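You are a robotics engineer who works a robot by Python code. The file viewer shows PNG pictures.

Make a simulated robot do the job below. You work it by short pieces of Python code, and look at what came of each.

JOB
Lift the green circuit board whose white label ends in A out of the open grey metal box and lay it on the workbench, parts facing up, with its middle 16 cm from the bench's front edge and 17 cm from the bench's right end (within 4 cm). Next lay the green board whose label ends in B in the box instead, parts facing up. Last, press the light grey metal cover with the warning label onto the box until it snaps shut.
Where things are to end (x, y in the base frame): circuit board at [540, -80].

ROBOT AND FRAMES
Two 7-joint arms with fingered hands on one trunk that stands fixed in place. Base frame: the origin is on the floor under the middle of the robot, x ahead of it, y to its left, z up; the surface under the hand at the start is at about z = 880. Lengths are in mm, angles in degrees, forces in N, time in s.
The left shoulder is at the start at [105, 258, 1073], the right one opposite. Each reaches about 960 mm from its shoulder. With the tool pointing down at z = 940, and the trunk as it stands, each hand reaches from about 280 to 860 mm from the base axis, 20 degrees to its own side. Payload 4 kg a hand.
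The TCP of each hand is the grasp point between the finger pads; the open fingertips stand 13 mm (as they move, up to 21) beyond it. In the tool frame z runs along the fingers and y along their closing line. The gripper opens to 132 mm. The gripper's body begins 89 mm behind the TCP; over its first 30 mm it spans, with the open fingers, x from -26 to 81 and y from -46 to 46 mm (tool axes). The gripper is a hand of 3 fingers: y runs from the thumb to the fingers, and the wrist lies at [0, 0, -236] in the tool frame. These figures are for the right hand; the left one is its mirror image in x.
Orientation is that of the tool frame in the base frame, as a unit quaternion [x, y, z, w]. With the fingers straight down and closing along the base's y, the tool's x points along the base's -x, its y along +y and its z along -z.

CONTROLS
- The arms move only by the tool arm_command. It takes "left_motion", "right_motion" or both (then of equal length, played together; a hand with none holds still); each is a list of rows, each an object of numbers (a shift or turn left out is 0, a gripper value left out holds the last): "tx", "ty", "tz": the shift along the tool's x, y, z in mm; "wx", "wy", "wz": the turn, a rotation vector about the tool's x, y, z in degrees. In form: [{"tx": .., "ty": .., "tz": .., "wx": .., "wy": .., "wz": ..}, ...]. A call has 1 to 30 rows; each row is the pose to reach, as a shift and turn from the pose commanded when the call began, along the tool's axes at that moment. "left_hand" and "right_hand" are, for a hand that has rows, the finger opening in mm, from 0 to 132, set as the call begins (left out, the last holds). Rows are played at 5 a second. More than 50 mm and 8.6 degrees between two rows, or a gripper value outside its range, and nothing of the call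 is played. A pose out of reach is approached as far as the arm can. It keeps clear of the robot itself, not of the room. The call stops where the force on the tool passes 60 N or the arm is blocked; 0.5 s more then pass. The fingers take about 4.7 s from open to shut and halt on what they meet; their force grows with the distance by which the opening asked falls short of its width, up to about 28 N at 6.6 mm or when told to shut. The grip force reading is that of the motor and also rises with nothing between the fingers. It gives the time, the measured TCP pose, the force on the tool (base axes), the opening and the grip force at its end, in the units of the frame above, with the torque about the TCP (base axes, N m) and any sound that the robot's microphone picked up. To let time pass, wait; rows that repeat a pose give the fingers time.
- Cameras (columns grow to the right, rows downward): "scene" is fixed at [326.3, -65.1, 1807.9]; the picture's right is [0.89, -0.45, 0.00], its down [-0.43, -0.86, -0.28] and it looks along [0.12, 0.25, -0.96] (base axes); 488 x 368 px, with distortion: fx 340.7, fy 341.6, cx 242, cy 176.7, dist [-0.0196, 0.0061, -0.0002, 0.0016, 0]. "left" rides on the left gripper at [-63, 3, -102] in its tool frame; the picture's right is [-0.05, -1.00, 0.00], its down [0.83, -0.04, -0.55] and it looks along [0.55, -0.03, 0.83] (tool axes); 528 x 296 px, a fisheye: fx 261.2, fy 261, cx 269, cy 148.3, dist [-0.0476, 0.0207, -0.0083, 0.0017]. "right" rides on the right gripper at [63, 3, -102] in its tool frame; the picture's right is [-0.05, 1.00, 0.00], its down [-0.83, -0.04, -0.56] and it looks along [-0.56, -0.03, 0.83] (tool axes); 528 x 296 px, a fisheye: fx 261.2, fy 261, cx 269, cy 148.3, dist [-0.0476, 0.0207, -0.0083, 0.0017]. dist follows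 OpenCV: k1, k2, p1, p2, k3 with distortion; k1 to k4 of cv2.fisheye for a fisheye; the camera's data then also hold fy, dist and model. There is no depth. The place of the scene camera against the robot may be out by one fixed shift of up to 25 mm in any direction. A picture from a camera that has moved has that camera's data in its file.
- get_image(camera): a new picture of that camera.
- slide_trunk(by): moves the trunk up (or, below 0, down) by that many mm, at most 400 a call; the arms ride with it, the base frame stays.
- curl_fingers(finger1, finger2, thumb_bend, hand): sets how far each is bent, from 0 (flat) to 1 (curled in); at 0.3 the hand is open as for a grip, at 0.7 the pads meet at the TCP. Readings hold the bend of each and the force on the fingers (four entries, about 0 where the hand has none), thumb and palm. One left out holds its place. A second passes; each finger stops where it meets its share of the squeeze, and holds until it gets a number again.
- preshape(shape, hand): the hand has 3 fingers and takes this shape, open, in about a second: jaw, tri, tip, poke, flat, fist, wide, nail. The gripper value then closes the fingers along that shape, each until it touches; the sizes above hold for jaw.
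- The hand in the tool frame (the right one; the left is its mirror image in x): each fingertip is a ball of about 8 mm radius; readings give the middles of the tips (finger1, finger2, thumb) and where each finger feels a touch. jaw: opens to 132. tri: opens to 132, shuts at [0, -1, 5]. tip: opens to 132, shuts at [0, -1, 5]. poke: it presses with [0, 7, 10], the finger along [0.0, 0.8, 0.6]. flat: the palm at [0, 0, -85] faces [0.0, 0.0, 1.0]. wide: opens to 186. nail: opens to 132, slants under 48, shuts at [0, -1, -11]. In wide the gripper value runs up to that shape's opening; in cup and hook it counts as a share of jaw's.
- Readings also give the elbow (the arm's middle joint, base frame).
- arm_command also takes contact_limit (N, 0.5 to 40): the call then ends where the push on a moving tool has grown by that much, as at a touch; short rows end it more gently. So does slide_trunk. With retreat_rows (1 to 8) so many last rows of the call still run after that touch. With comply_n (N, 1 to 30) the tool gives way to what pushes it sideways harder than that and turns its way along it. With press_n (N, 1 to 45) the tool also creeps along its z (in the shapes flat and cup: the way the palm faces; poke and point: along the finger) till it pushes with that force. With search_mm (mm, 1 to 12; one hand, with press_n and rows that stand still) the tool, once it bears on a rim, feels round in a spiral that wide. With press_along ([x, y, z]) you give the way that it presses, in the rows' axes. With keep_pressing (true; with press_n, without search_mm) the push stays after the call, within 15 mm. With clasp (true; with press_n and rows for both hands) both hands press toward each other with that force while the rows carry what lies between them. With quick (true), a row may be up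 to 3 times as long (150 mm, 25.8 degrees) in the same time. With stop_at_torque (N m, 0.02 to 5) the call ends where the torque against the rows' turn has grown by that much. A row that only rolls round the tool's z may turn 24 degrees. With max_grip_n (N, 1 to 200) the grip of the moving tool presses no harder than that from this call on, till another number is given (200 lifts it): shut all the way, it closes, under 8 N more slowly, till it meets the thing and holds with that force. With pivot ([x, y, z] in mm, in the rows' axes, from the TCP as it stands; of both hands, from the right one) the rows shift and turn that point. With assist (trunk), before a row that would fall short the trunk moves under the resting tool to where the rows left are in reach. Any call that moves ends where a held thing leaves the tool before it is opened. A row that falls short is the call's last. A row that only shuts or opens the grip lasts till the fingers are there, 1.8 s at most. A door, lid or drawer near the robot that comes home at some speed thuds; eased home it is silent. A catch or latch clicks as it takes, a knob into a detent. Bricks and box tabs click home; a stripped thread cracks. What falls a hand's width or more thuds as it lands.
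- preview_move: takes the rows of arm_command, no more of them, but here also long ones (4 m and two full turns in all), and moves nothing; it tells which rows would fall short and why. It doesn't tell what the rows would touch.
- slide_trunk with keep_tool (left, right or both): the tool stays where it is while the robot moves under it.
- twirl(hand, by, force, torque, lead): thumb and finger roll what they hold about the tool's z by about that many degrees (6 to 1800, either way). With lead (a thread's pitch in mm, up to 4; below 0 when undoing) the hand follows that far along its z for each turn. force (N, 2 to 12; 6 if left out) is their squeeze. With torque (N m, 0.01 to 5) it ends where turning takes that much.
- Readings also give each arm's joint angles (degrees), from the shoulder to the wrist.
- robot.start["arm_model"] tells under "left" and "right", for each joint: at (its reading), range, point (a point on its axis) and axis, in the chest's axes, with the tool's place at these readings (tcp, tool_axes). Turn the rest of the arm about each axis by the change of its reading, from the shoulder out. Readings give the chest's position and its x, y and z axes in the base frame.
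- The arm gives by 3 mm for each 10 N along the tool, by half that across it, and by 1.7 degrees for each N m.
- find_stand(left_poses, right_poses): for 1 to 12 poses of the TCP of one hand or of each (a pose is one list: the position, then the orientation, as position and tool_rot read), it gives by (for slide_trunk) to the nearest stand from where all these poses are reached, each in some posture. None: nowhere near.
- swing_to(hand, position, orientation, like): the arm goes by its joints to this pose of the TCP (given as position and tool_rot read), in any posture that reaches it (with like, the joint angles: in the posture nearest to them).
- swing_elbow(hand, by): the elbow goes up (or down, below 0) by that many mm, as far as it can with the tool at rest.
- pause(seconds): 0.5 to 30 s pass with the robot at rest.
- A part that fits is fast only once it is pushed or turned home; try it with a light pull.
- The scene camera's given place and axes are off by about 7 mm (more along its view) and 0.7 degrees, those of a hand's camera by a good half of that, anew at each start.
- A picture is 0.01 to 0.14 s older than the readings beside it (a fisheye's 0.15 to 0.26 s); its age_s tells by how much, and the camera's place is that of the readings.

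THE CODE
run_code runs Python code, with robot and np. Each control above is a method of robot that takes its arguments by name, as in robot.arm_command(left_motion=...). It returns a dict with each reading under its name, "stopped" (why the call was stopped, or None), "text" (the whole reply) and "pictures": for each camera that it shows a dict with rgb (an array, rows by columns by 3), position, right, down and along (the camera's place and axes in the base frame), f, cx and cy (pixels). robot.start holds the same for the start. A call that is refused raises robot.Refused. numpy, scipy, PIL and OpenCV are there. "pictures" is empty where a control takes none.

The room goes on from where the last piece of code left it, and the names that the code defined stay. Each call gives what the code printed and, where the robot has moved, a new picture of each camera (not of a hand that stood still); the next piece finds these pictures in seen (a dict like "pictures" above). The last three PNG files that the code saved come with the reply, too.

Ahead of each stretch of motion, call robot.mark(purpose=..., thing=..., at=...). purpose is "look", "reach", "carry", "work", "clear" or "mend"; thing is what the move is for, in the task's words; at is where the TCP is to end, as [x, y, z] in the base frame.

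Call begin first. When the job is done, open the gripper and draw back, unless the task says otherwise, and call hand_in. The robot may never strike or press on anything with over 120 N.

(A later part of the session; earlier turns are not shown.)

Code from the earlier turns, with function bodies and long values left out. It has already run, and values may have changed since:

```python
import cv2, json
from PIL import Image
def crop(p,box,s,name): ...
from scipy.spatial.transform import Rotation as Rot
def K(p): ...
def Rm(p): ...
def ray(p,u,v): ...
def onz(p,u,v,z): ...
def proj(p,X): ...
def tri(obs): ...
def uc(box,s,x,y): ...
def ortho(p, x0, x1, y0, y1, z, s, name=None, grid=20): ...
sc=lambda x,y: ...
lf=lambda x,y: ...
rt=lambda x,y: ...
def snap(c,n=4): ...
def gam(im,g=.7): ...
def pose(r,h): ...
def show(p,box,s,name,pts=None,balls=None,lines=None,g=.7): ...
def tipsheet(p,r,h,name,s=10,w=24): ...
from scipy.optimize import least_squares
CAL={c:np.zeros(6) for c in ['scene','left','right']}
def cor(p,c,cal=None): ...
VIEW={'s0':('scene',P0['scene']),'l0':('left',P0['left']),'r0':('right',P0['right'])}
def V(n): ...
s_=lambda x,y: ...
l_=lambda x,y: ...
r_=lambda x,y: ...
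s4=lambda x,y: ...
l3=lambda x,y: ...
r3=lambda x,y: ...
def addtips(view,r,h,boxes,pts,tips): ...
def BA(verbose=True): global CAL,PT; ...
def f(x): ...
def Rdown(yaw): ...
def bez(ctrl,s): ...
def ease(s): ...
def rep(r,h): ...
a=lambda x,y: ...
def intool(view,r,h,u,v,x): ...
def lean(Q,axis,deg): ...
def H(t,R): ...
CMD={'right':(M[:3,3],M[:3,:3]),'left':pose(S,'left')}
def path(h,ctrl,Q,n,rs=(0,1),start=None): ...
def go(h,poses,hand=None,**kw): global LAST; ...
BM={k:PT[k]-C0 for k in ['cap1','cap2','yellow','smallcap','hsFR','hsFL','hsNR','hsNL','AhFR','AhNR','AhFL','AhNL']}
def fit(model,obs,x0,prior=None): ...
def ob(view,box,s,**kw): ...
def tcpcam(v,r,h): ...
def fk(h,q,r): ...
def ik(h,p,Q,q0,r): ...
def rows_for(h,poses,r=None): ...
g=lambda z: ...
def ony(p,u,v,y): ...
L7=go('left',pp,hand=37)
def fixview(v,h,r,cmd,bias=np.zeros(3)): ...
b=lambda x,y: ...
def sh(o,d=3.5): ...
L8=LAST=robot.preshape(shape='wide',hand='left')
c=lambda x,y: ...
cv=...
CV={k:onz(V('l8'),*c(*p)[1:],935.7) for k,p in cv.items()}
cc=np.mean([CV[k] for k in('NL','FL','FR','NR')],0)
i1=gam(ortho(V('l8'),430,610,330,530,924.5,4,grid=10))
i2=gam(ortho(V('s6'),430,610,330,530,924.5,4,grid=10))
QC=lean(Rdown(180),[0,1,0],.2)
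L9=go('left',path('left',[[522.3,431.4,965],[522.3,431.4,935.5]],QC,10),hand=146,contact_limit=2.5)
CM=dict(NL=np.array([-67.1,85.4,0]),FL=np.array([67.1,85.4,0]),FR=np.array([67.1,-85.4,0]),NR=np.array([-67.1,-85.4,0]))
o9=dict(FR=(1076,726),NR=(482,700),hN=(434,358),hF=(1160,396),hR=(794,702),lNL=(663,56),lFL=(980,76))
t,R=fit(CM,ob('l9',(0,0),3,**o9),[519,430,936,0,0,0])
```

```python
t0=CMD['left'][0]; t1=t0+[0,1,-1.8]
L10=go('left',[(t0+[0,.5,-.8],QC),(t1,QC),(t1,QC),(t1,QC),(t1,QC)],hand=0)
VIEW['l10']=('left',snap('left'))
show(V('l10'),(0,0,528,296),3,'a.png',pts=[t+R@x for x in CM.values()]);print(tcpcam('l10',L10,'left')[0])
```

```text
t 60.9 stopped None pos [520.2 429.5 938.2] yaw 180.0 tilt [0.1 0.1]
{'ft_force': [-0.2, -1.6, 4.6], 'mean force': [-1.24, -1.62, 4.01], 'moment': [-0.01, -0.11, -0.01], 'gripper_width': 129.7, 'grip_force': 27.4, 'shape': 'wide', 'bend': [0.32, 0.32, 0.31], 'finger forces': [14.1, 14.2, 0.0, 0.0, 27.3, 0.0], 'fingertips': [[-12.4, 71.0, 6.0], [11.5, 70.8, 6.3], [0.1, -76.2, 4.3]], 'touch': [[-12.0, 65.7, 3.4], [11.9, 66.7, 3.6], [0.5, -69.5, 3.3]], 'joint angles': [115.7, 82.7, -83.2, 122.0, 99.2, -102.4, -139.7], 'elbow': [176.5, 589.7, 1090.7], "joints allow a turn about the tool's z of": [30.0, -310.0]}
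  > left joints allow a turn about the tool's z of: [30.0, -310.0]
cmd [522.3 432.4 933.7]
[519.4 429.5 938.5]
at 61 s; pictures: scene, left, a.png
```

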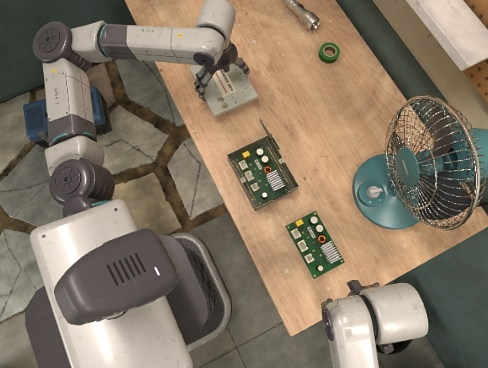

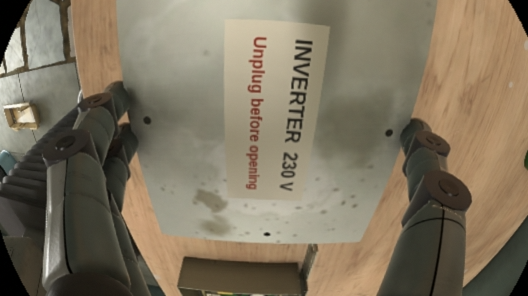

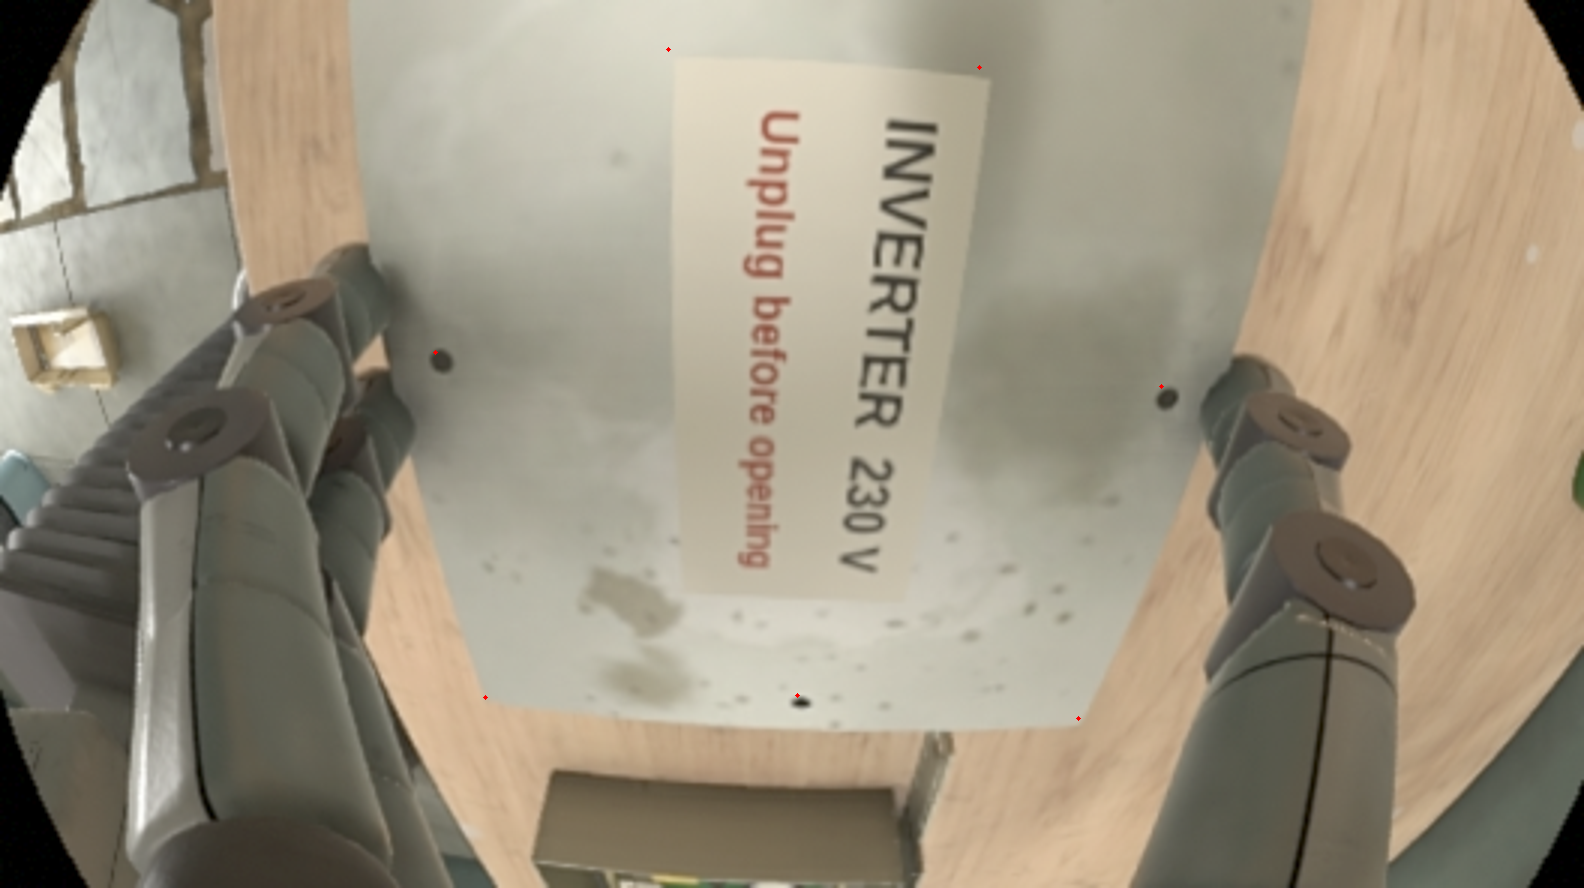

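```python
robot.mark(purpose='carry',thing='light grey metal cover',at=[502,153,948])
L11=go('left',path('left',[CMD['left'][0]+[0,0,10],CMD['left'][0]+[0,-5,18]],QC,5))
VIEW['l11']=('left',snap('left'))
def blob(p,u,v,w=5):
    u0,v0=int(round(u)),int(round(v)); g=p['rgb'][v0-w:v0+w+1,u0-w:u0+w+1].astype(float).mean(2)
    m=np.clip((np.median(g)+g.min())/2+ (np.median(g)-g.min())*.25-g,0,None);yy,xx=np.mgrid[-w:w+1,-w:w+1]
    return np.array([u0+(m*xx).sum()/m.sum(),v0+(m*yy).sum()/m.sum()])
HP=dict(hN=uc((0,0),3,442,361),hF=uc((0,0),3,1167,398),hR=uc((0,0),3,801,702))
for v in('l10','l11'): print(v,[blob(VIEW[v][1],*p,7) for p in HP.values()])
show(V('l11'),(0,0,528,296),3,'a.png')
```

```text
t 62.2 stopped None pos [519.  426.9 953.7] yaw 179.9 tilt [-0.2  0.1]
{'ft_force': [0.0, -0.2, -2.1], 'moment': [-0.03, -0.02, -0.04], 'gripper_width': 129.7, 'grip_force': 28.2, 'shape': 'wide', 'bend': [0.32, 0.32, 0.31], 'finger forces': [13.8, 13.8, 0.0, 0.0, 27.0, 0.0], 'fingertips': [[-12.4, 71.0, 6.0], [11.5, 70.8, 6.3], [0.1, -76.2, 4.3]], 'touch': [[-11.9, 66.5, 4.7], [12.0, 66.6, 4.4], [0.0, -70.2, 4.0]], 'joint angles': [121.6, 81.8, -86.6, 121.5, 101.5, -104.3, -138.9], 'elbow': [180.4, 588.0, 1094.0], "joints allow a turn about the tool's z of": [30.0, -310.0]}
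  > left joints allow a turn about the tool's z of: [30.0, -310.0]
cmd [522.3 427.4 951.7]
l10 [array([146.6, 120. ]), array([388.6, 132.5]), array([266.6, 233.8])]
l11 [array([147. , 119.6]), array([390.7, 132.2]), array([267.1, 233. ])]
at 62 s; pictures: scene, left, a.png
```

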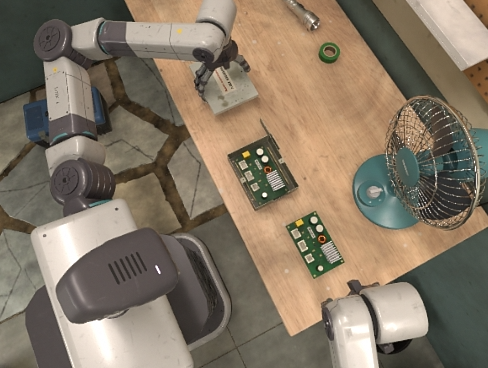

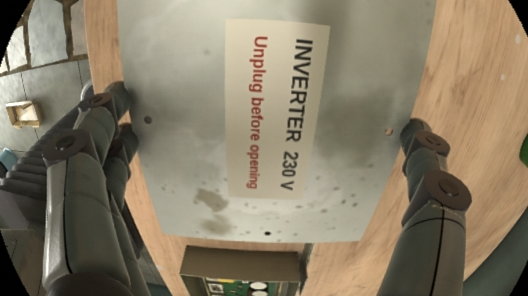

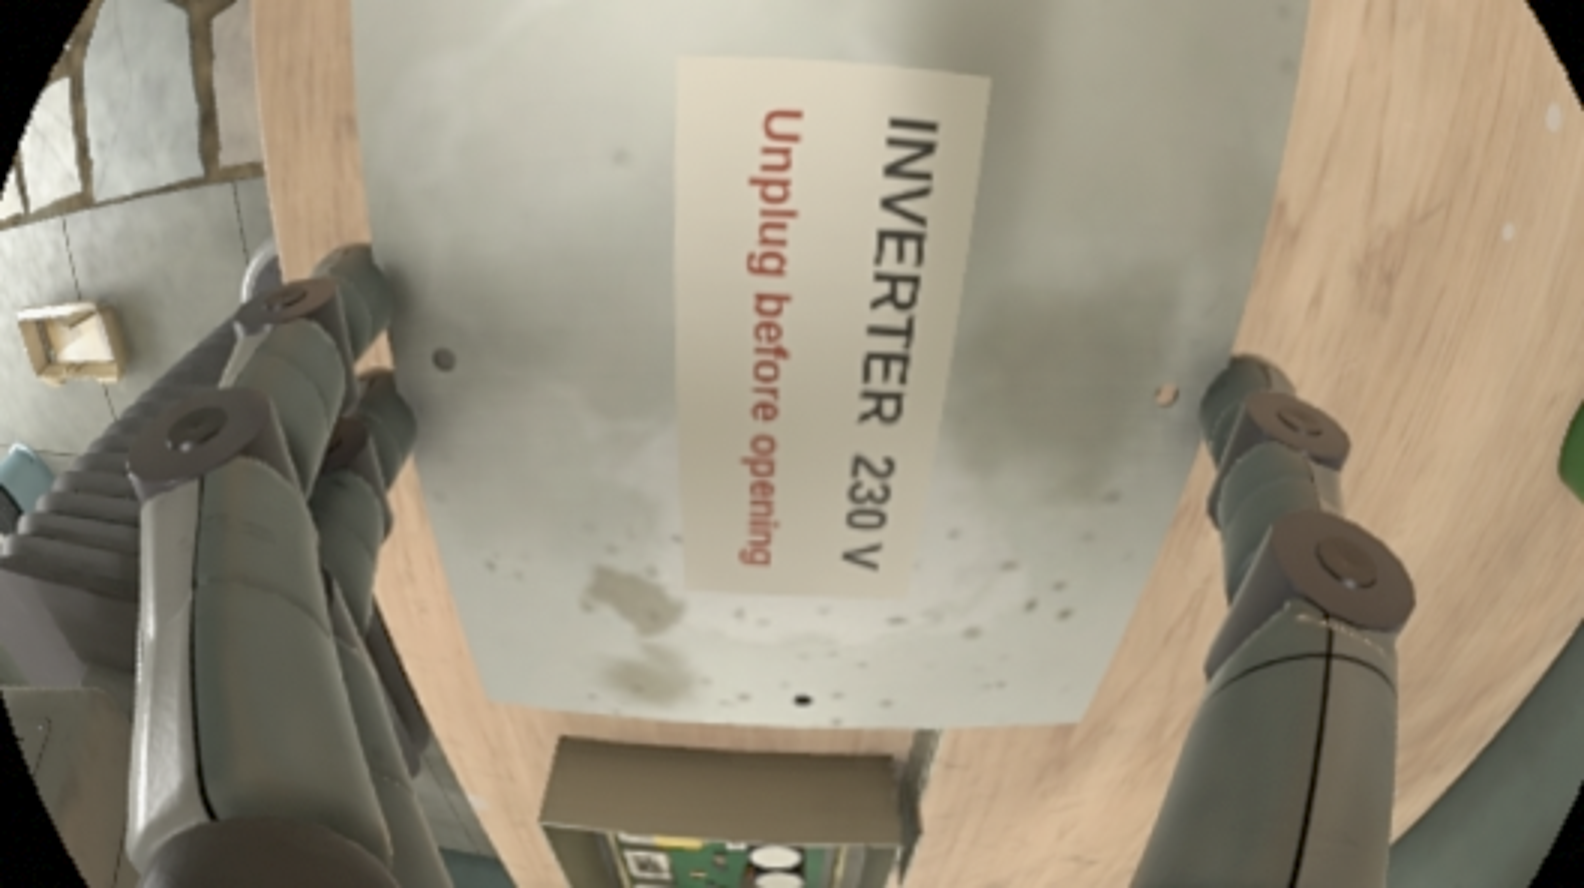

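```python
def track(va,vb,pts):
    g=lambda v:cv2.cvtColor(VIEW[v][1]['rgb'],cv2.COLOR_RGB2GRAY)
    p=np.array(pts,np.float32).reshape(-1,1,2);q,_,_=cv2.calcOpticalFlowPyrLK(g(va),g(vb),p,None,winSize=(21,21),maxLevel=1);return (q-p).reshape(-1,2)
TP=[uc((0,0),3,*p) for p in [(780,130),(912,140),(757,545),(860,545),(640,600)]]
L12=LAST=robot.pause(seconds=1.5);rep(L12,'left');VIEW['l12']=('left',snap('left'))
print(np.array2string(track('l10','l11',TP),precision=2),np.array2string(track('l11','l12',TP),precision=2))
o11=dict(FR=(1080,723),NR=(490,699),hN=(444,359),hF=(1167,395),hR=(803,700),lNL=(677,57),lFL=(991,77))
t,R=fit(CM,ob('l11',(0,0),3,**o11),[519,430,950,0,0,0]); print('TCP',tcpcam('l11',L11,'left')[0],'TCP-cover',tcpcam('l11',L11,'left')[0]-t)
```

```text
t 63.7 stopped None pos [519.  426.9 953.4] yaw 179.9 tilt [-0.2  0.1]
{'ft_force': [-0.2, 0.3, -1.6], 'mean force': [-0.02, -0.21, -1.34], 'moment': [-0.01, -0.01, -0.03], 'gripper_width': 129.7, 'grip_force': 28.0, 'shape': 'wide', 'bend': [0.32, 0.32, 0.31], 'finger forces': [13.9, 13.9, 0.0, 0.0, 26.8, 0.1], 'fingertips': [[-12.4, 71.0, 6.0], [11.5, 70.8, 6.3], [0.1, -76.2, 4.3]], 'touch': [[-12.1, 66.1, 3.8], [11.5, 65.9, 3.7], [-0.5, -69.8, 4.5]], 'joint angles': [121.6, 81.8, -86.6, 121.5, 101.4, -104.2, -138.9], 'elbow': [180.4, 588.0, 1094.0]}
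[[ 0.76 -0.54]
 [ 0.36 -0.6 ]
 [ 0.62 -0.84]
 [ 0.76 -0.98]
 [ 0.94 -0.59]] [[ 0.   -0.  ]
 [-0.01 -0.  ]
 [ 0.01  0.01]
 [ 0.01  0.  ]
 [ 0.07  0.03]]
[521.3 428.2 951.5  -0.4   0.1  -0. ] res [0.4 0.4 0.6 0.3 0.4 0.3 0.4]
TCP [519.5 427.  954.2] TCP-cover [-1.8 -1.1  2.7]
at 64 s; pictures: scene
```

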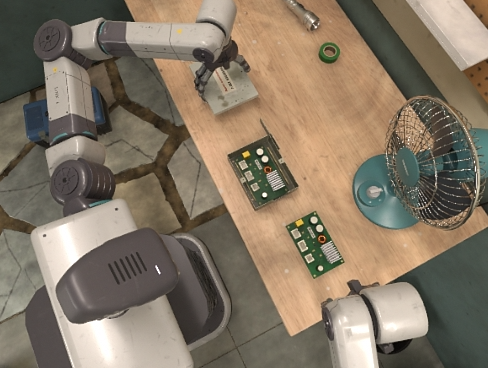

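```python
show(V('l7'),(140,15,370,296),5,'a.png')
show(V('l11'),(160,220,380,296),7,'b.png')
show(V('r11'),(200,105,350,296),7,'c.png')
```

```text
at 64 s; pictures: a.png, b.png, c.png
```

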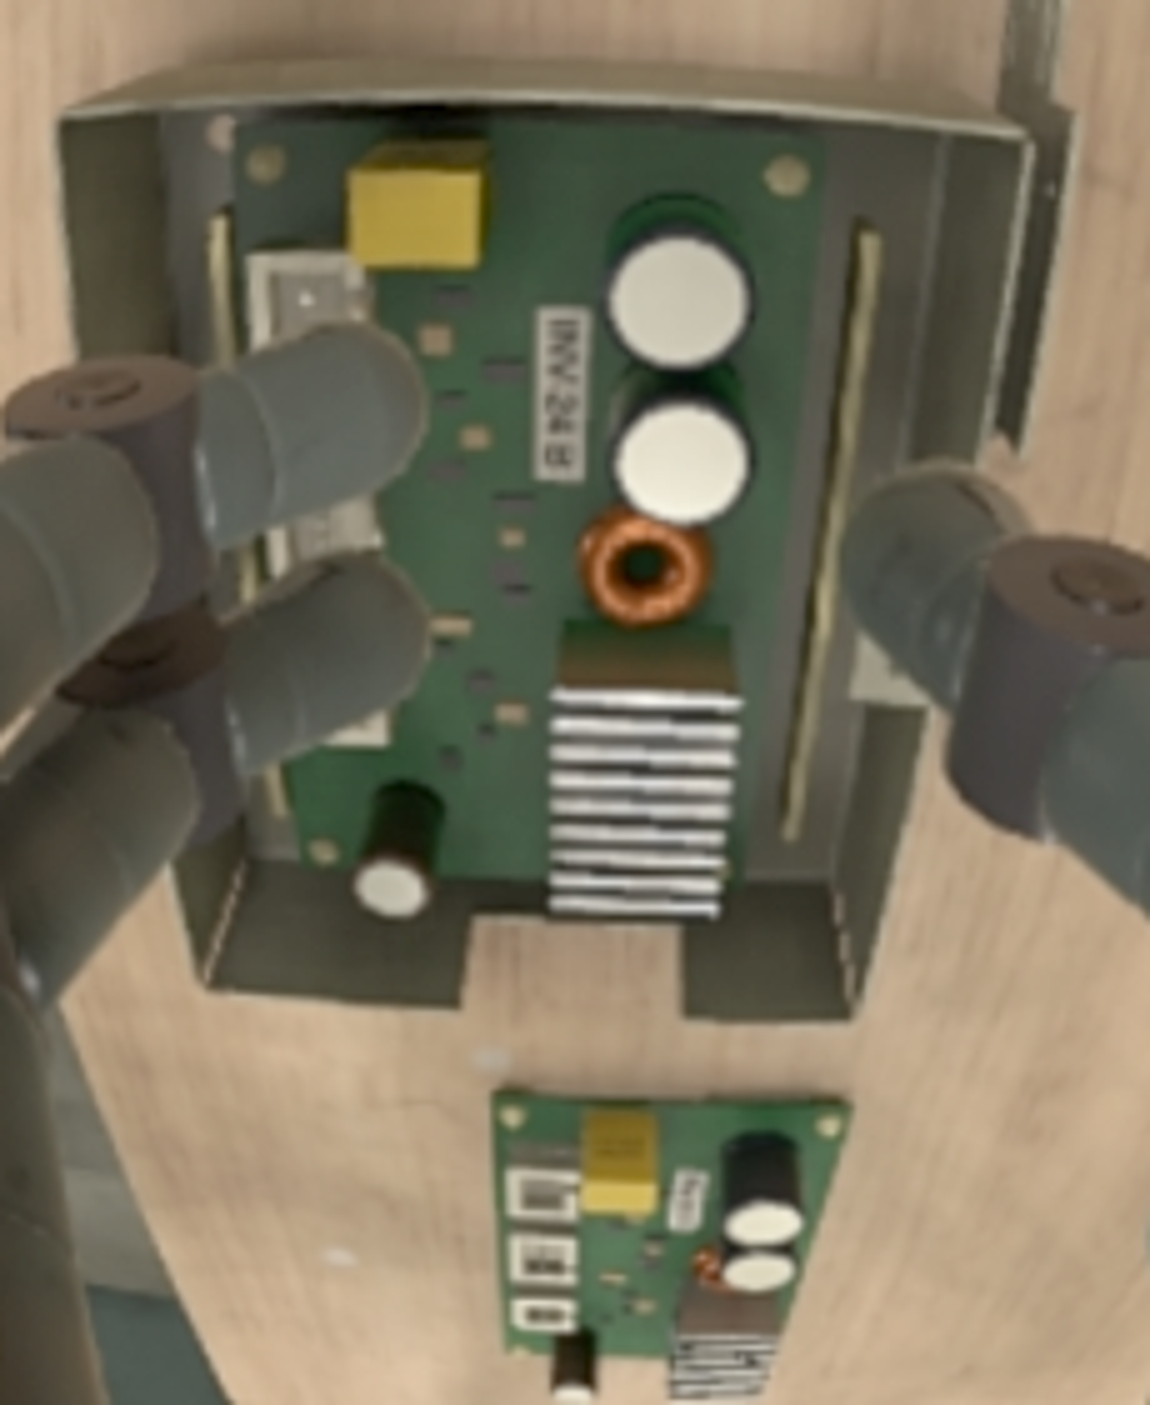

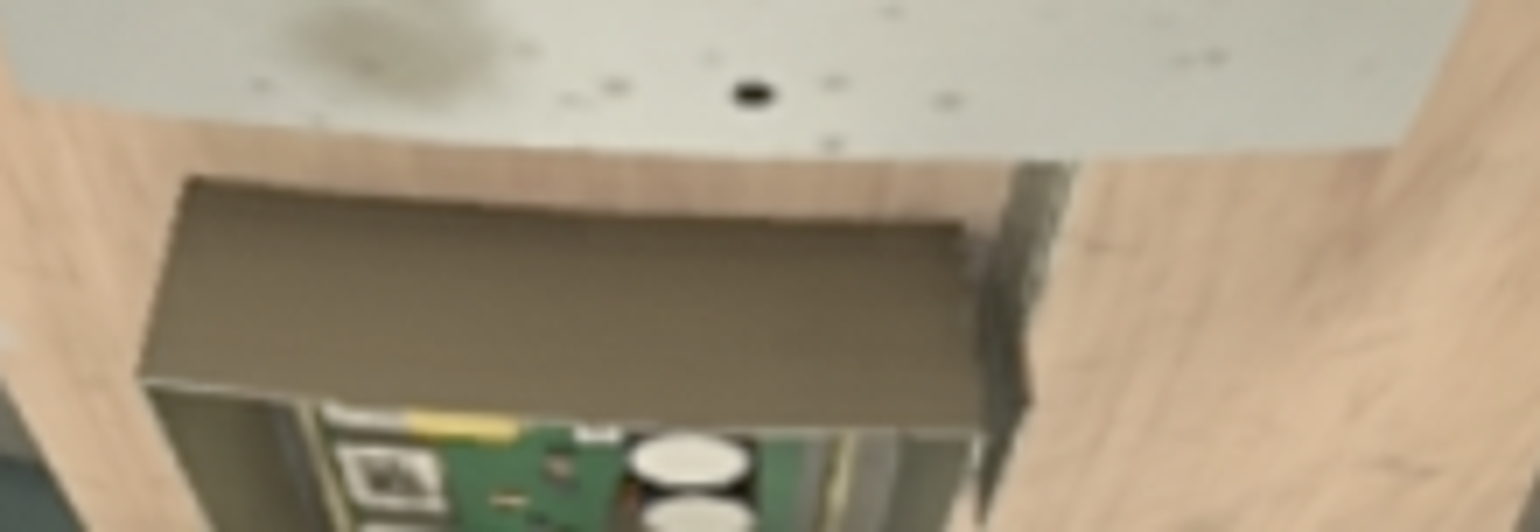

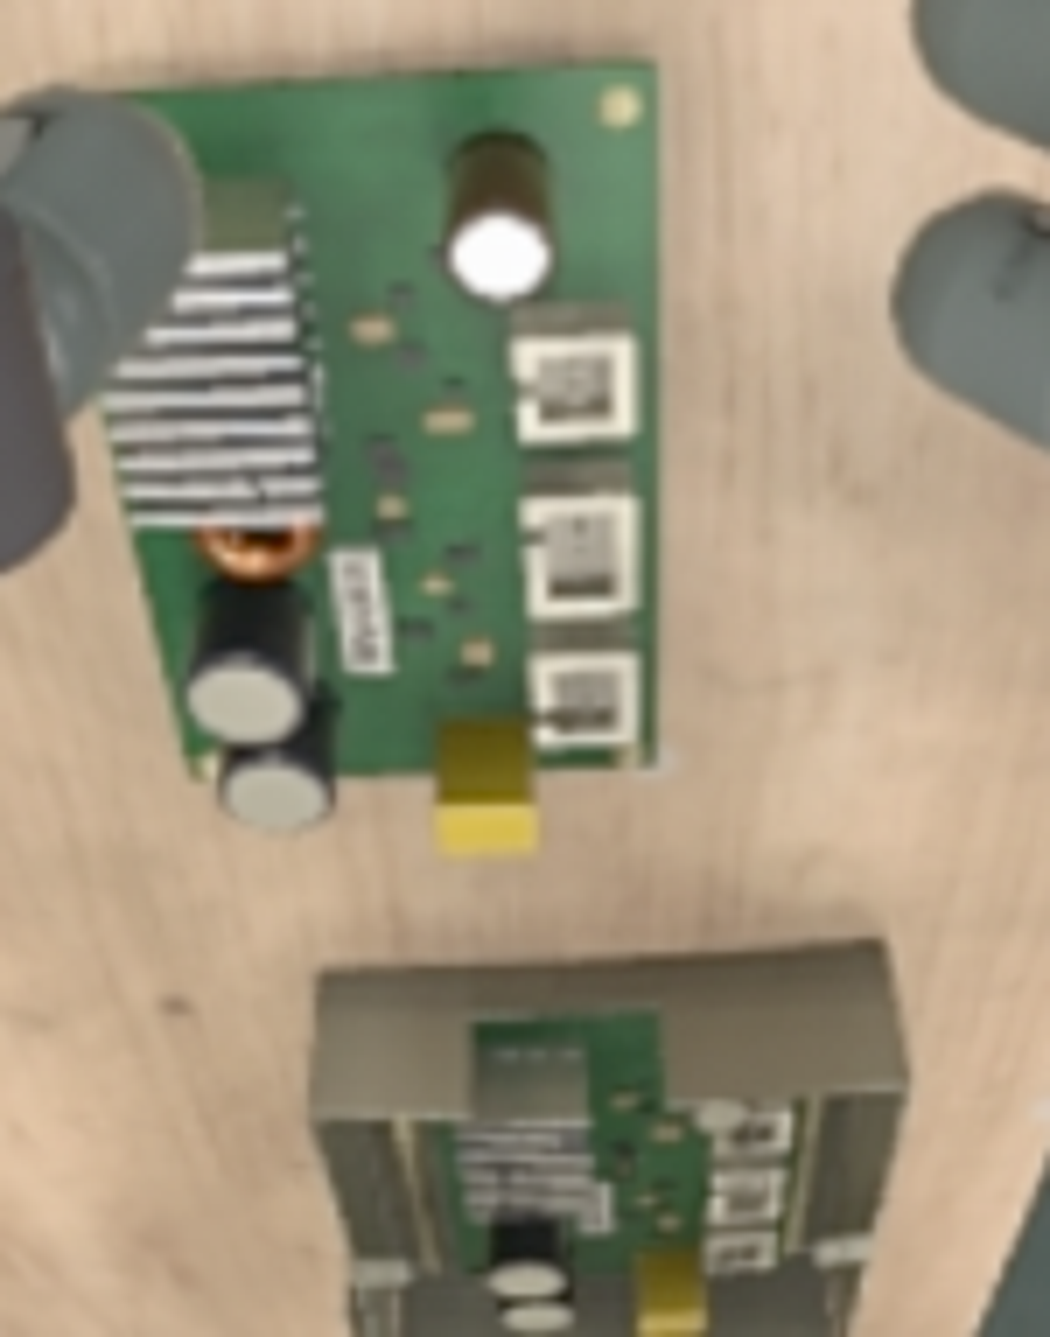

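```python
robot.mark(purpose='carry',thing='light grey metal cover',at=[501,152,943])
L13=go('left',path('left',[[512,300,954],[504,170,958],[503.8,152.4,941.5]],QC,20))
VIEW['l13']=('left',snap('left'));VIEW['r13']=('right',snap('right'));VIEW['s8']=('scene',snap('scene'))
print(np.array2string(track('l12','l13',TP),precision=2),tcpcam('l13',L13,'left')[0])
show(V('l13'),(110,0,450,296),4,'a.png')
show(V('r13'),(235,225,345,296),10,'b.png')
show(V('s8'),(220,112,305,218),9,'c.png')
```

```text
t 68.8 stopped None pos [501.7 150.4 942.7] yaw 179.9 tilt [-0.2  0.1]
{'ft_force': [0.1, -0.9, -2.0], 'moment': [0.02, 0.0, 0.04], 'gripper_width': 129.7, 'grip_force': 28.2, 'shape': 'wide', 'bend': [0.32, 0.32, 0.31], 'finger forces': [13.7, 14.0, 0.0, 0.1, 26.8, 0.0], 'fingertips': [[-12.4, 71.0, 6.0], [11.5, 70.8, 6.3], [0.1, -76.2, 4.3]], 'touch': [[-12.4, 66.2, 4.2], [11.1, 66.2, 4.5], [-0.6, -69.7, 4.5]], 'joint angles': [122.2, 50.1, -87.2, 128.9, 107.0, -95.1, -100.2], 'elbow': [339.5, 497.8, 1139.2], "joints allow a turn about the tool's z of": [70.0, -290.0]}
  > left joints allow a turn about the tool's z of: [70.0, -290.0]
cmd [503.8 152.4 941.5]
[[0.42 0.04]
 [0.49 0.07]
 [0.33 0.03]
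 [0.31 0.08]
 [2.9  1.79]] [502.2 150.5 942.3]
at 69 s; pictures: scene, left, a.png, b.png, c.png
```

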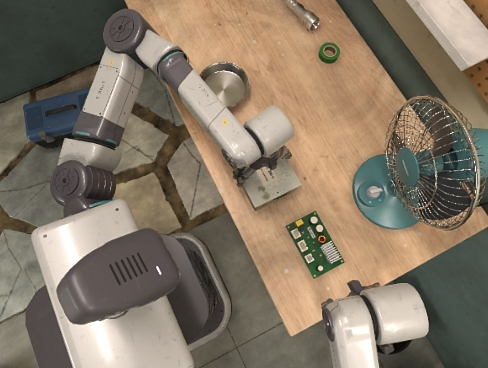

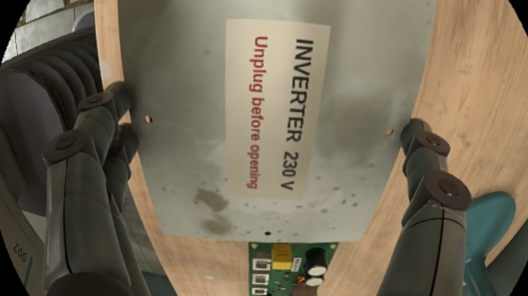

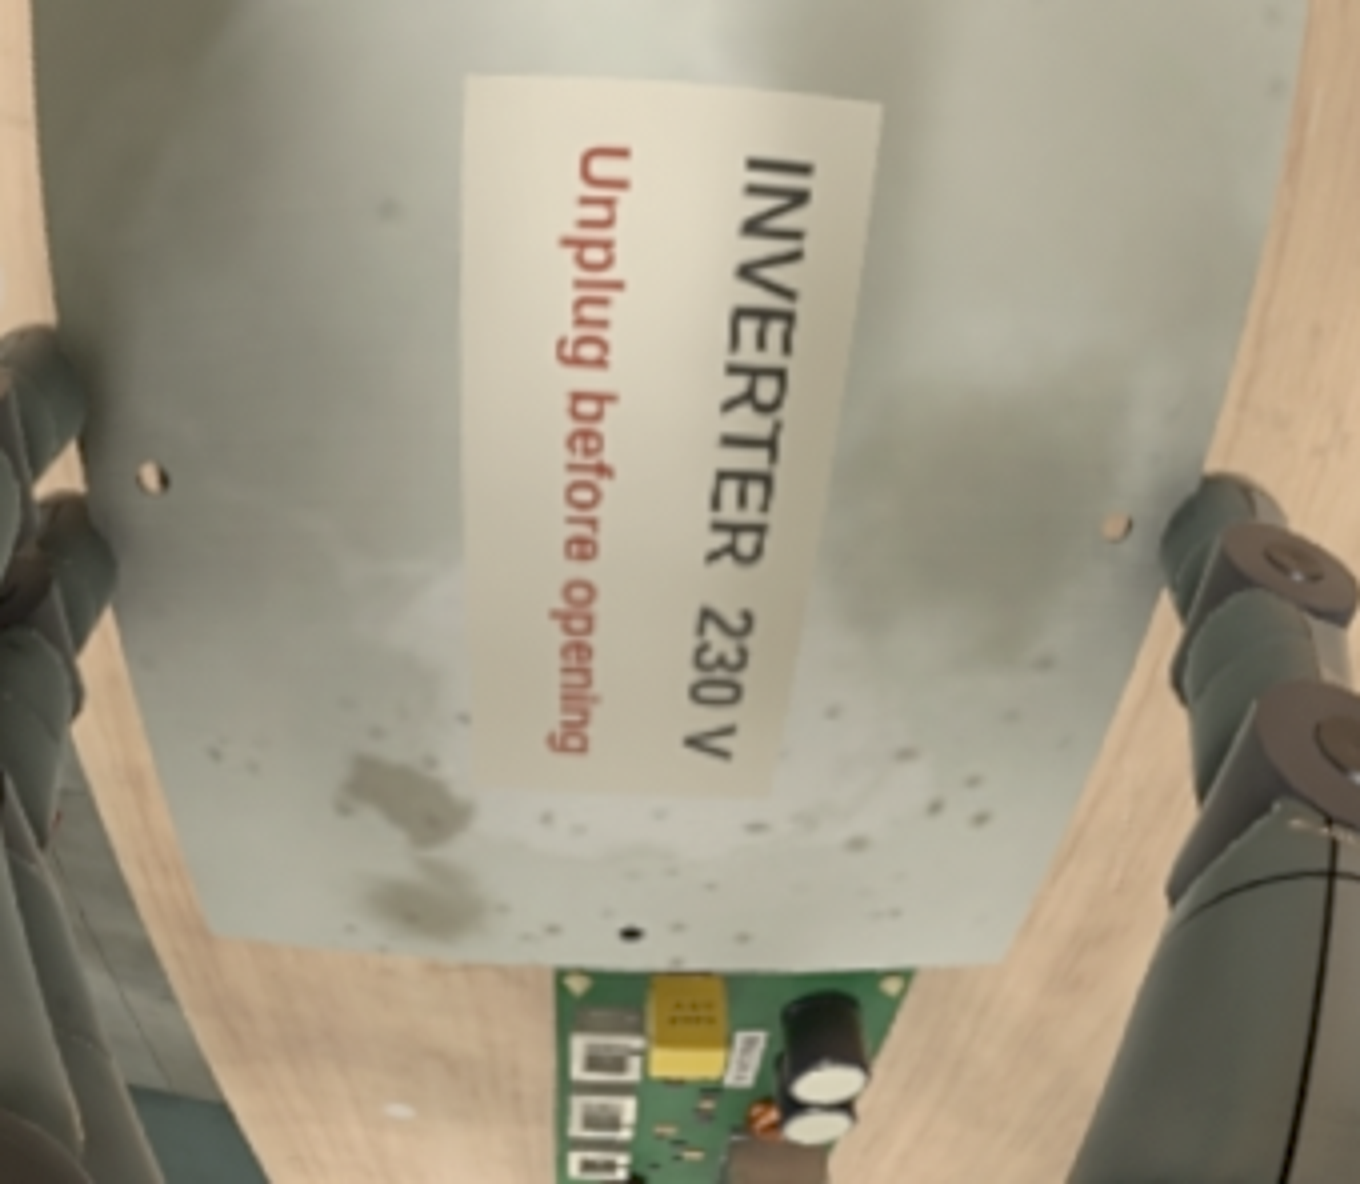

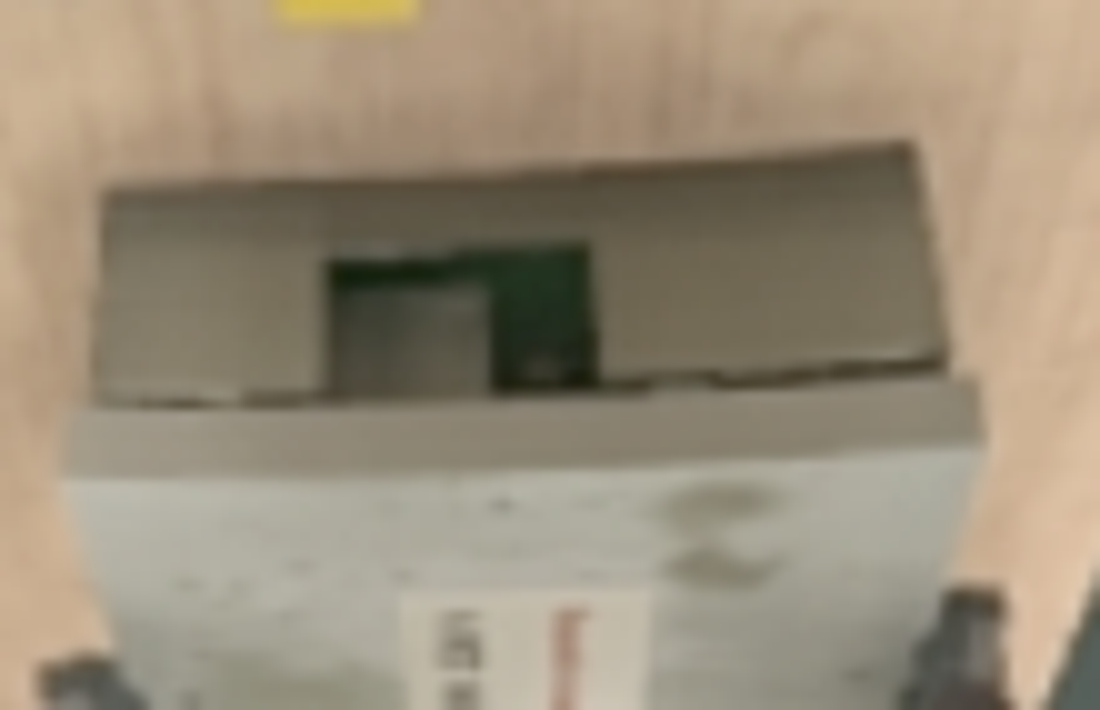

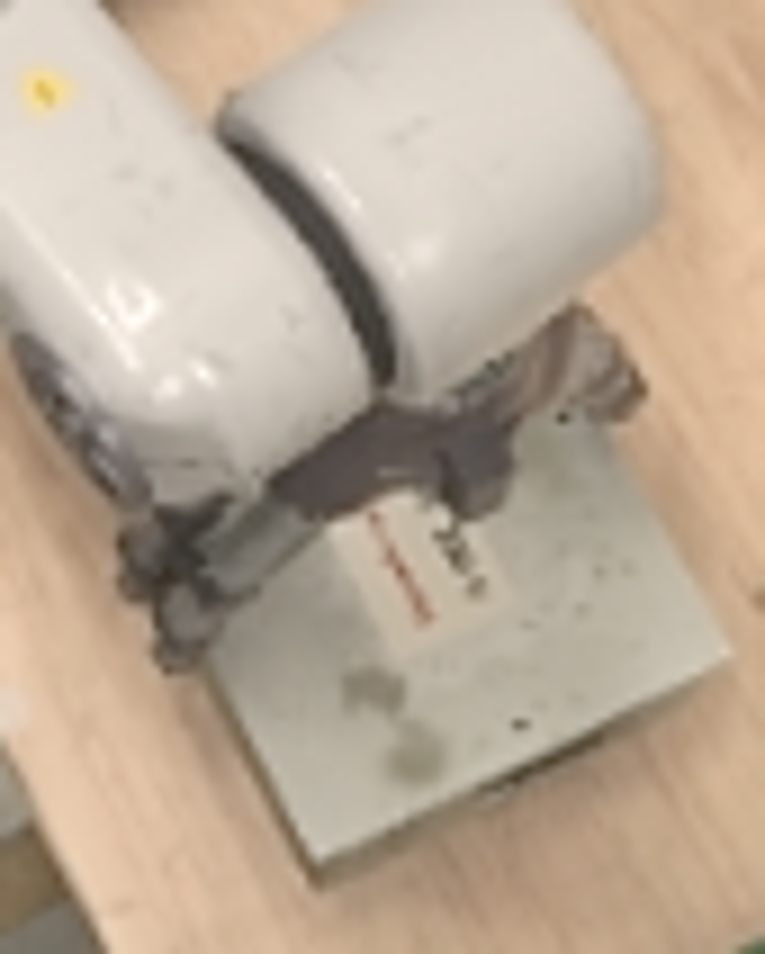

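```python
BX=lambda w,l,h:dict(NL=[-w,l,h],FL=[w,l,h],FR=[w,-l,h],NR=[-w,-l,h],NLb=[-w,l,0],FLb=[w,l,0],FRb=[w,-l,0],NRb=[-w,-l,0],tF=[57.6,0,h],tN=[-57.6,0,h])
oBox=ob('l7',(140,15),5,NL=(57,112),FL=(1033,130),FR=(857,1022),NR=(203,989))+ob('l11',(160,220),7,NL=(139,377),FL=(981,431),NLb=(188,177),FLb=(962,225))+ob('r11',(235,225),10,FR=(92,398),NR=(947,355),FRb=(105,190),NRb=(912,141))+ob('s5',(220,112),9,tF=(554,441),tN=(209,608),FR=(707,668),NR=(316,873))+ob('l8',(0,0),3,NL=(577,792),FL=(882,810),NLb=(592,718),FLb=(879,736))
oAA=ob('l7',(140,15),5,AhNL=(512,1115),AhFL=(829,1126),cap1=(763,1223),cap2=(758,1271),yellow=(618,1196))+ob('r11',(200,105),7,AhNR=(619,106),cap1=(276,796),cap2=(245,702),smallcap=(499,256),yellow=(487,829))+ob('l13',(110,0),4,AhNL=(577,984),AhFL=(892,986),cap1=(827,1083),cap2=(817,1127),yellow=(687,1062))+ob('s4',(260,0),4,cap1=(215,881),cap2=(238,913),smallcap=(240,1073),yellow=(157,890),AhNR=(220,1102),AhNL=(114,908),AhFR=(330,1046))
CM['FRb']=CM['FR']-[0,0,11.2];CM['NRb']=CM['NR']-[0,0,11.2]
oC1=ob('l13',(110,0),4,FR=(1002,964),NR=(215,933),hN=(153,479),hF=(1117,526),hR=(631,933),lNL=(465,75),lFL=(884,103))+ob('r11',(235,225),10,FR=(62,479),NR=(988,441),FRb=(68,409),NRb=(977,373))+ob('s8',(220,112),9,FR=(733,653),NR=(314,867),hR=(520,724))
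oC0=[(k,c(*cv[k])) for k in cv]+ob('l9',(0,0),3,**o9)+[('NR',s_(222,432)),('NL',s_(96,191)),('FR',s_(435,330)),('hR',s_(326,364)),('hL',s_(212,152)),('hN',s_(170,300))]
hv=['l7','l8','l9','l11','l13','r11']; ck=['hL','hN','hF','hR','lNL','lFL']
for v,r,cm in [('l7',L7,[520,205,988]),('l8',L8,[522,465,985]),('l9',L9,[522.3,431.4,935.5]),('l11',L11,[522.3,427.4,951.7]),('l13',L13,[503.8,152.4,941.5])]: print(v,fixview(v,'left',r,cm,np.array([-2.7,-1.2,1.8])))
def f(x,det=False):
    cal={c_:CAL[c_]+x[6*i:6*i+6] for i,c_ in enumerate(['scene','left','right'])}
    res=list(x[:6]/[3,3,5,.2,.2,.2])+list(x[6:12]/[1.5,1.5,1.5,.4,.4,.3])+list(x[12:18]/[1,1,1,.3,.3,.3])
    vs={v:cor(VIEW[v][1],VIEW[v][0],cal) for v in hv+['s0','s4','s5','s8']};i=18
    for v in hv: vs[v]=cor(vs[v],'a',{'a':x[i:i+6]});res+=list(x[i:i+6]/[.7,.7,.7,.12,.12,.12]);i+=6
    bx,A,c0,c1,cd=x[i:i+7],x[i+7:i+11],x[i+11:i+15],x[i+15:i+21],x[i+21:]
    cm={k:np.array(p,float) for k,p in BX(cd[0],cd[1],0).items()};cm['FRb'][2]=cm['NRb'][2]=-11.2
    for j,k in enumerate(ck): cm[k]=np.r_[cd[2+2*j:4+2*j],0]
    for m,t,rv,O in[(BX(*bx[4:]),bx[:3],[0,0,bx[3]],oBox),(BM,A[:3],[0,0,A[3]],oAA),(cm,c0[:3],[0,0,c0[3]],oC0),(cm,c1[:3],c1[3:],oC1)]:
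        R=Rot.from_rotvec(np.radians(rv)).as_matrix();e=np.array([proj(vs[v],t+R@np.array(m[k]))[0]-[u,w] for k,(v,u,w) in O]);res+=list(e.ravel()/.35)
        if det: print(np.hypot(*e.T))
    if det: print('box',bx,'\nA',A,'\nc0',c0,'\ncover',c1,cd[:2],'\ndcal',x[6:12],'\ncover-box',c1[:2]-bx[:2],c1[2]-bx[2]-bx[6])
    return np.array(res)
x0=np.r_[np.zeros(18+36),502,153,880,0,64,82.5,43,539,-80,889,0,519.5,430,936,0,503,152,940,0,0,0,67,85.4,np.ravel([CM[k][:2] for k in ck])]
o=least_squares(f,x0,loss='soft_l1');_=f(o.x,True)
```

```text
l7 [517.2 204.2 989.5]
l8 [519.2 463.5 987.7]
l9 [519.7 430.  937.3]
l11 [519.4 426.6 953.7]
l13 [501.5 150.8 942.9]
[0.3 0.7 0.3 0.1 0.2 0.2 0.1 0.4 0.2 0.5 0.4 0.4 0.4 0.1 0.3 1.  0.4 0.5 0.4 0.3]
[0.7 0.4 0.2 0.2 0.2 0.2 0.1 0.1 0.5 0.3 0.2 0.4 0.3 0.2 0.3 0.4 0.  0.2 0.1 0.6 0.2 0.8]
[0.7 0.7 0.8 0.  0.  0.3 0.3 0.1 0.3 0.2 0.3 0.3 0.2 0.2 0.1 0.1 0.1 0.4 0.5 0.5 0.1 0.3 0.2]
[0.3 0.2 0.2 0.  0.  0.1 0.2 0.  0.4 0.7 0.2 0.3 0.3 0.2]
box [502.5 151.7 884.2   0.7  63.8  82.3  39.7] 
A [537.6 -78.8 889.9   0.1] 
c0 [519.5 431.3 935.9   0.3] 
cover [503.  152.3 940.8   0.    0.5   0.3] [67.2 85.3] 
dcal [-0.   0.8 -0.4  0.5 -0.1 -0.5] 
cover-box [0.6 0.6] 16.91167504913932
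at 69 s; pictures: none, as the robot has not moved
```

```python
QD=lean(lean(QC,[0,0,1],.3),[0,1,0],-.3); xy=CMD['left'][0][:2]+[-.4,-.5]
robot.mark(purpose='carry',thing='light grey metal cover',at=[501,150,927])
L14=go('left',[(np.r_[xy,z],QD) for z in np.arange(939.5,923,-2.)],contact_limit=5)
VIEW['l14']=('left',snap('left'));VIEW['r14']=('right',snap('right'))
print(np.array2string(track('l13','l14',TP),precision=2),tcpcam('l14',L14,'left')[0])
show(V('r14'),(235,225,345,296),10,'b.png')
```

```text
t 71.0 stopped stopped in row 8 (left hand): the force on the tool changed by as much as was asked; the commanded pose now lies on the row's line, as far along as the tool got pos [501.2 151.2 932.6] yaw -179.5 tilt [-0.2 -0.1]
{'ft_force': [-0.1, -1.6, 0.3], 'moment': [-0.06, 0.04, -0.03], 'gripper_width': 129.7, 'grip_force': 28.3, 'shape': 'wide', 'bend': [0.32, 0.32, 0.31], 'finger forces': [14.1, 13.8, 0.0, 0.0, 26.7, 0.0], 'fingertips': [[-12.4, 71.0, 6.0], [11.5, 70.8, 6.3], [0.1, -76.2, 4.3]], 'touch': [[-10.8, 65.8, 5.2], [12.3, 66.1, 4.0], [-0.6, -70.4, 3.2]], 'joint angles': [121.1, 50.4, -87.6, 129.5, 105.7, -94.4, -99.6], 'elbow': [338.2, 499.3, 1133.2], "joints allow a turn about the tool's z of": [70.0, -290.0]}
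  > left joints allow a turn about the tool's z of: [70.0, -290.0]
  > stopped in row 8 (left hand): the force on the tool changed by as much as was asked; the commanded pose now lies on the row's line, as far along as the tool got
cmd [501.2 151.2 932.6]
[[-0.03 -0.73]
 [-0.89 -0.8 ]
 [-0.49  3.03]
 [-0.04  2.71]
 [-0.78  4.09]] [501.7 150.5 932.6]
at 71 s; pictures: scene, left, b.png
```

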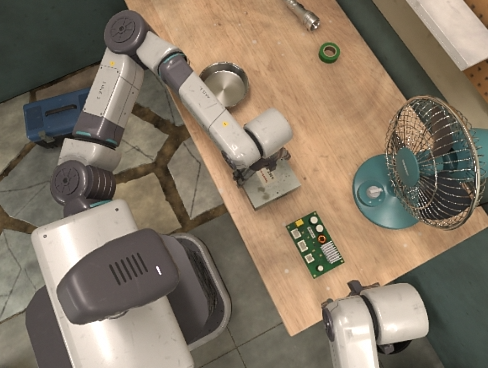

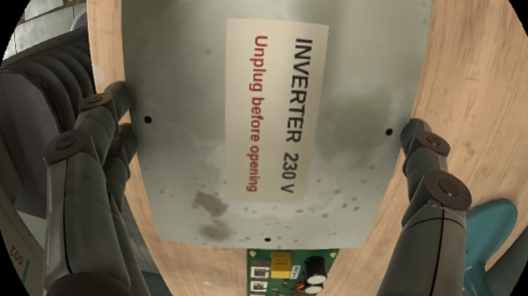

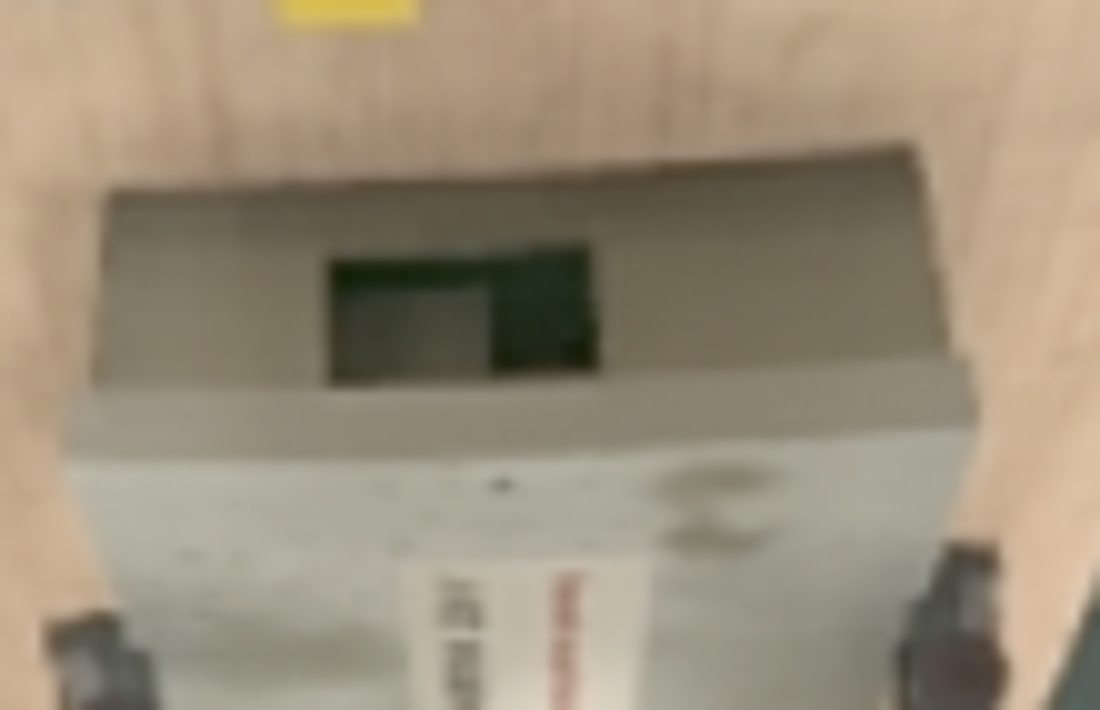

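```python
VIEW['s9']=('scene',snap('scene'))
show(V('l14'),(110,0,450,296),4,'a.png');show(V('s9'),(220,112,305,218),9,'c.png')
print(L14['text'])
```

```text
time: 71.0
left_position: [501.2, 151.2, 932.6]
left_tool_rot: [0.71, -0.704, -0.001, 0.002]
left_ft_force: [-0.1, -1.6, 0.3]
left_moment: [-0.06, 0.04, -0.03]
left_gripper_width: 129.7
left_grip_force: 28.3
left_shape: wide
left_bend: [0.32, 0.32, 0.31]
left_finger forces: [14.1, 13.8, 0.0, 0.0, 26.7, 0.0]
left_fingertips: [[-12.4, 71.0, 6.0], [11.5, 70.8, 6.3], [0.1, -76.2, 4.3]]
left_touch: [[-10.8, 65.8, 5.2], [12.3, 66.1, 4.0], [-0.6, -70.4, 3.2]]
left_joint angles: [121.1, 50.4, -87.6, 129.5, 105.7, -94.4, -99.6]
left_elbow: [338.2, 499.3, 1133.2]
right_position: [509.9, -211.2, 1019.3]
right_tool_rot: [-0.706, 0.708, 0.0, 0.003]
right_ft_force: [0.0, 0.4, 0.0]
right_moment: [-0.03, 0.0, -0.01]
right_gripper_width: 48.5
right_grip_force: 0.1
right_shape: jaw
right_bend: [0.56, 0.55, 0.55]
right_finger forces: [0.1, 0.1, 0.0, 0.1, 0.1, 0.0]
right_fingertips: [[12.0, 31.5, 4.2], [-12.4, 32.0, 4.9], [-0.1, -33.1, 4.0]]
right_joint angles: [123.2, 56.0, -76.7, 124.4, 113.3, -106.0, -107.1]
right_elbow: [309.5, -521.7, 1141.5]
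left joints allow a turn about the tool's z of: [70.0, -290.0]
trunk travel left (down, up): [-123.0, 338.0]
chest position: [71.4, -0.4, 1083.2]
chest axes: [[0.9564, 0.0001, -0.2921], [0.0, 1.0, 0.0003], [0.2921, -0.0003, 0.9564]]
stopped in row 8 (left hand): the force on the tool changed by as much as was asked; the commanded pose now lies on the row's line, as far along as the tool got
at 71 s; pictures: a.png, c.png
```

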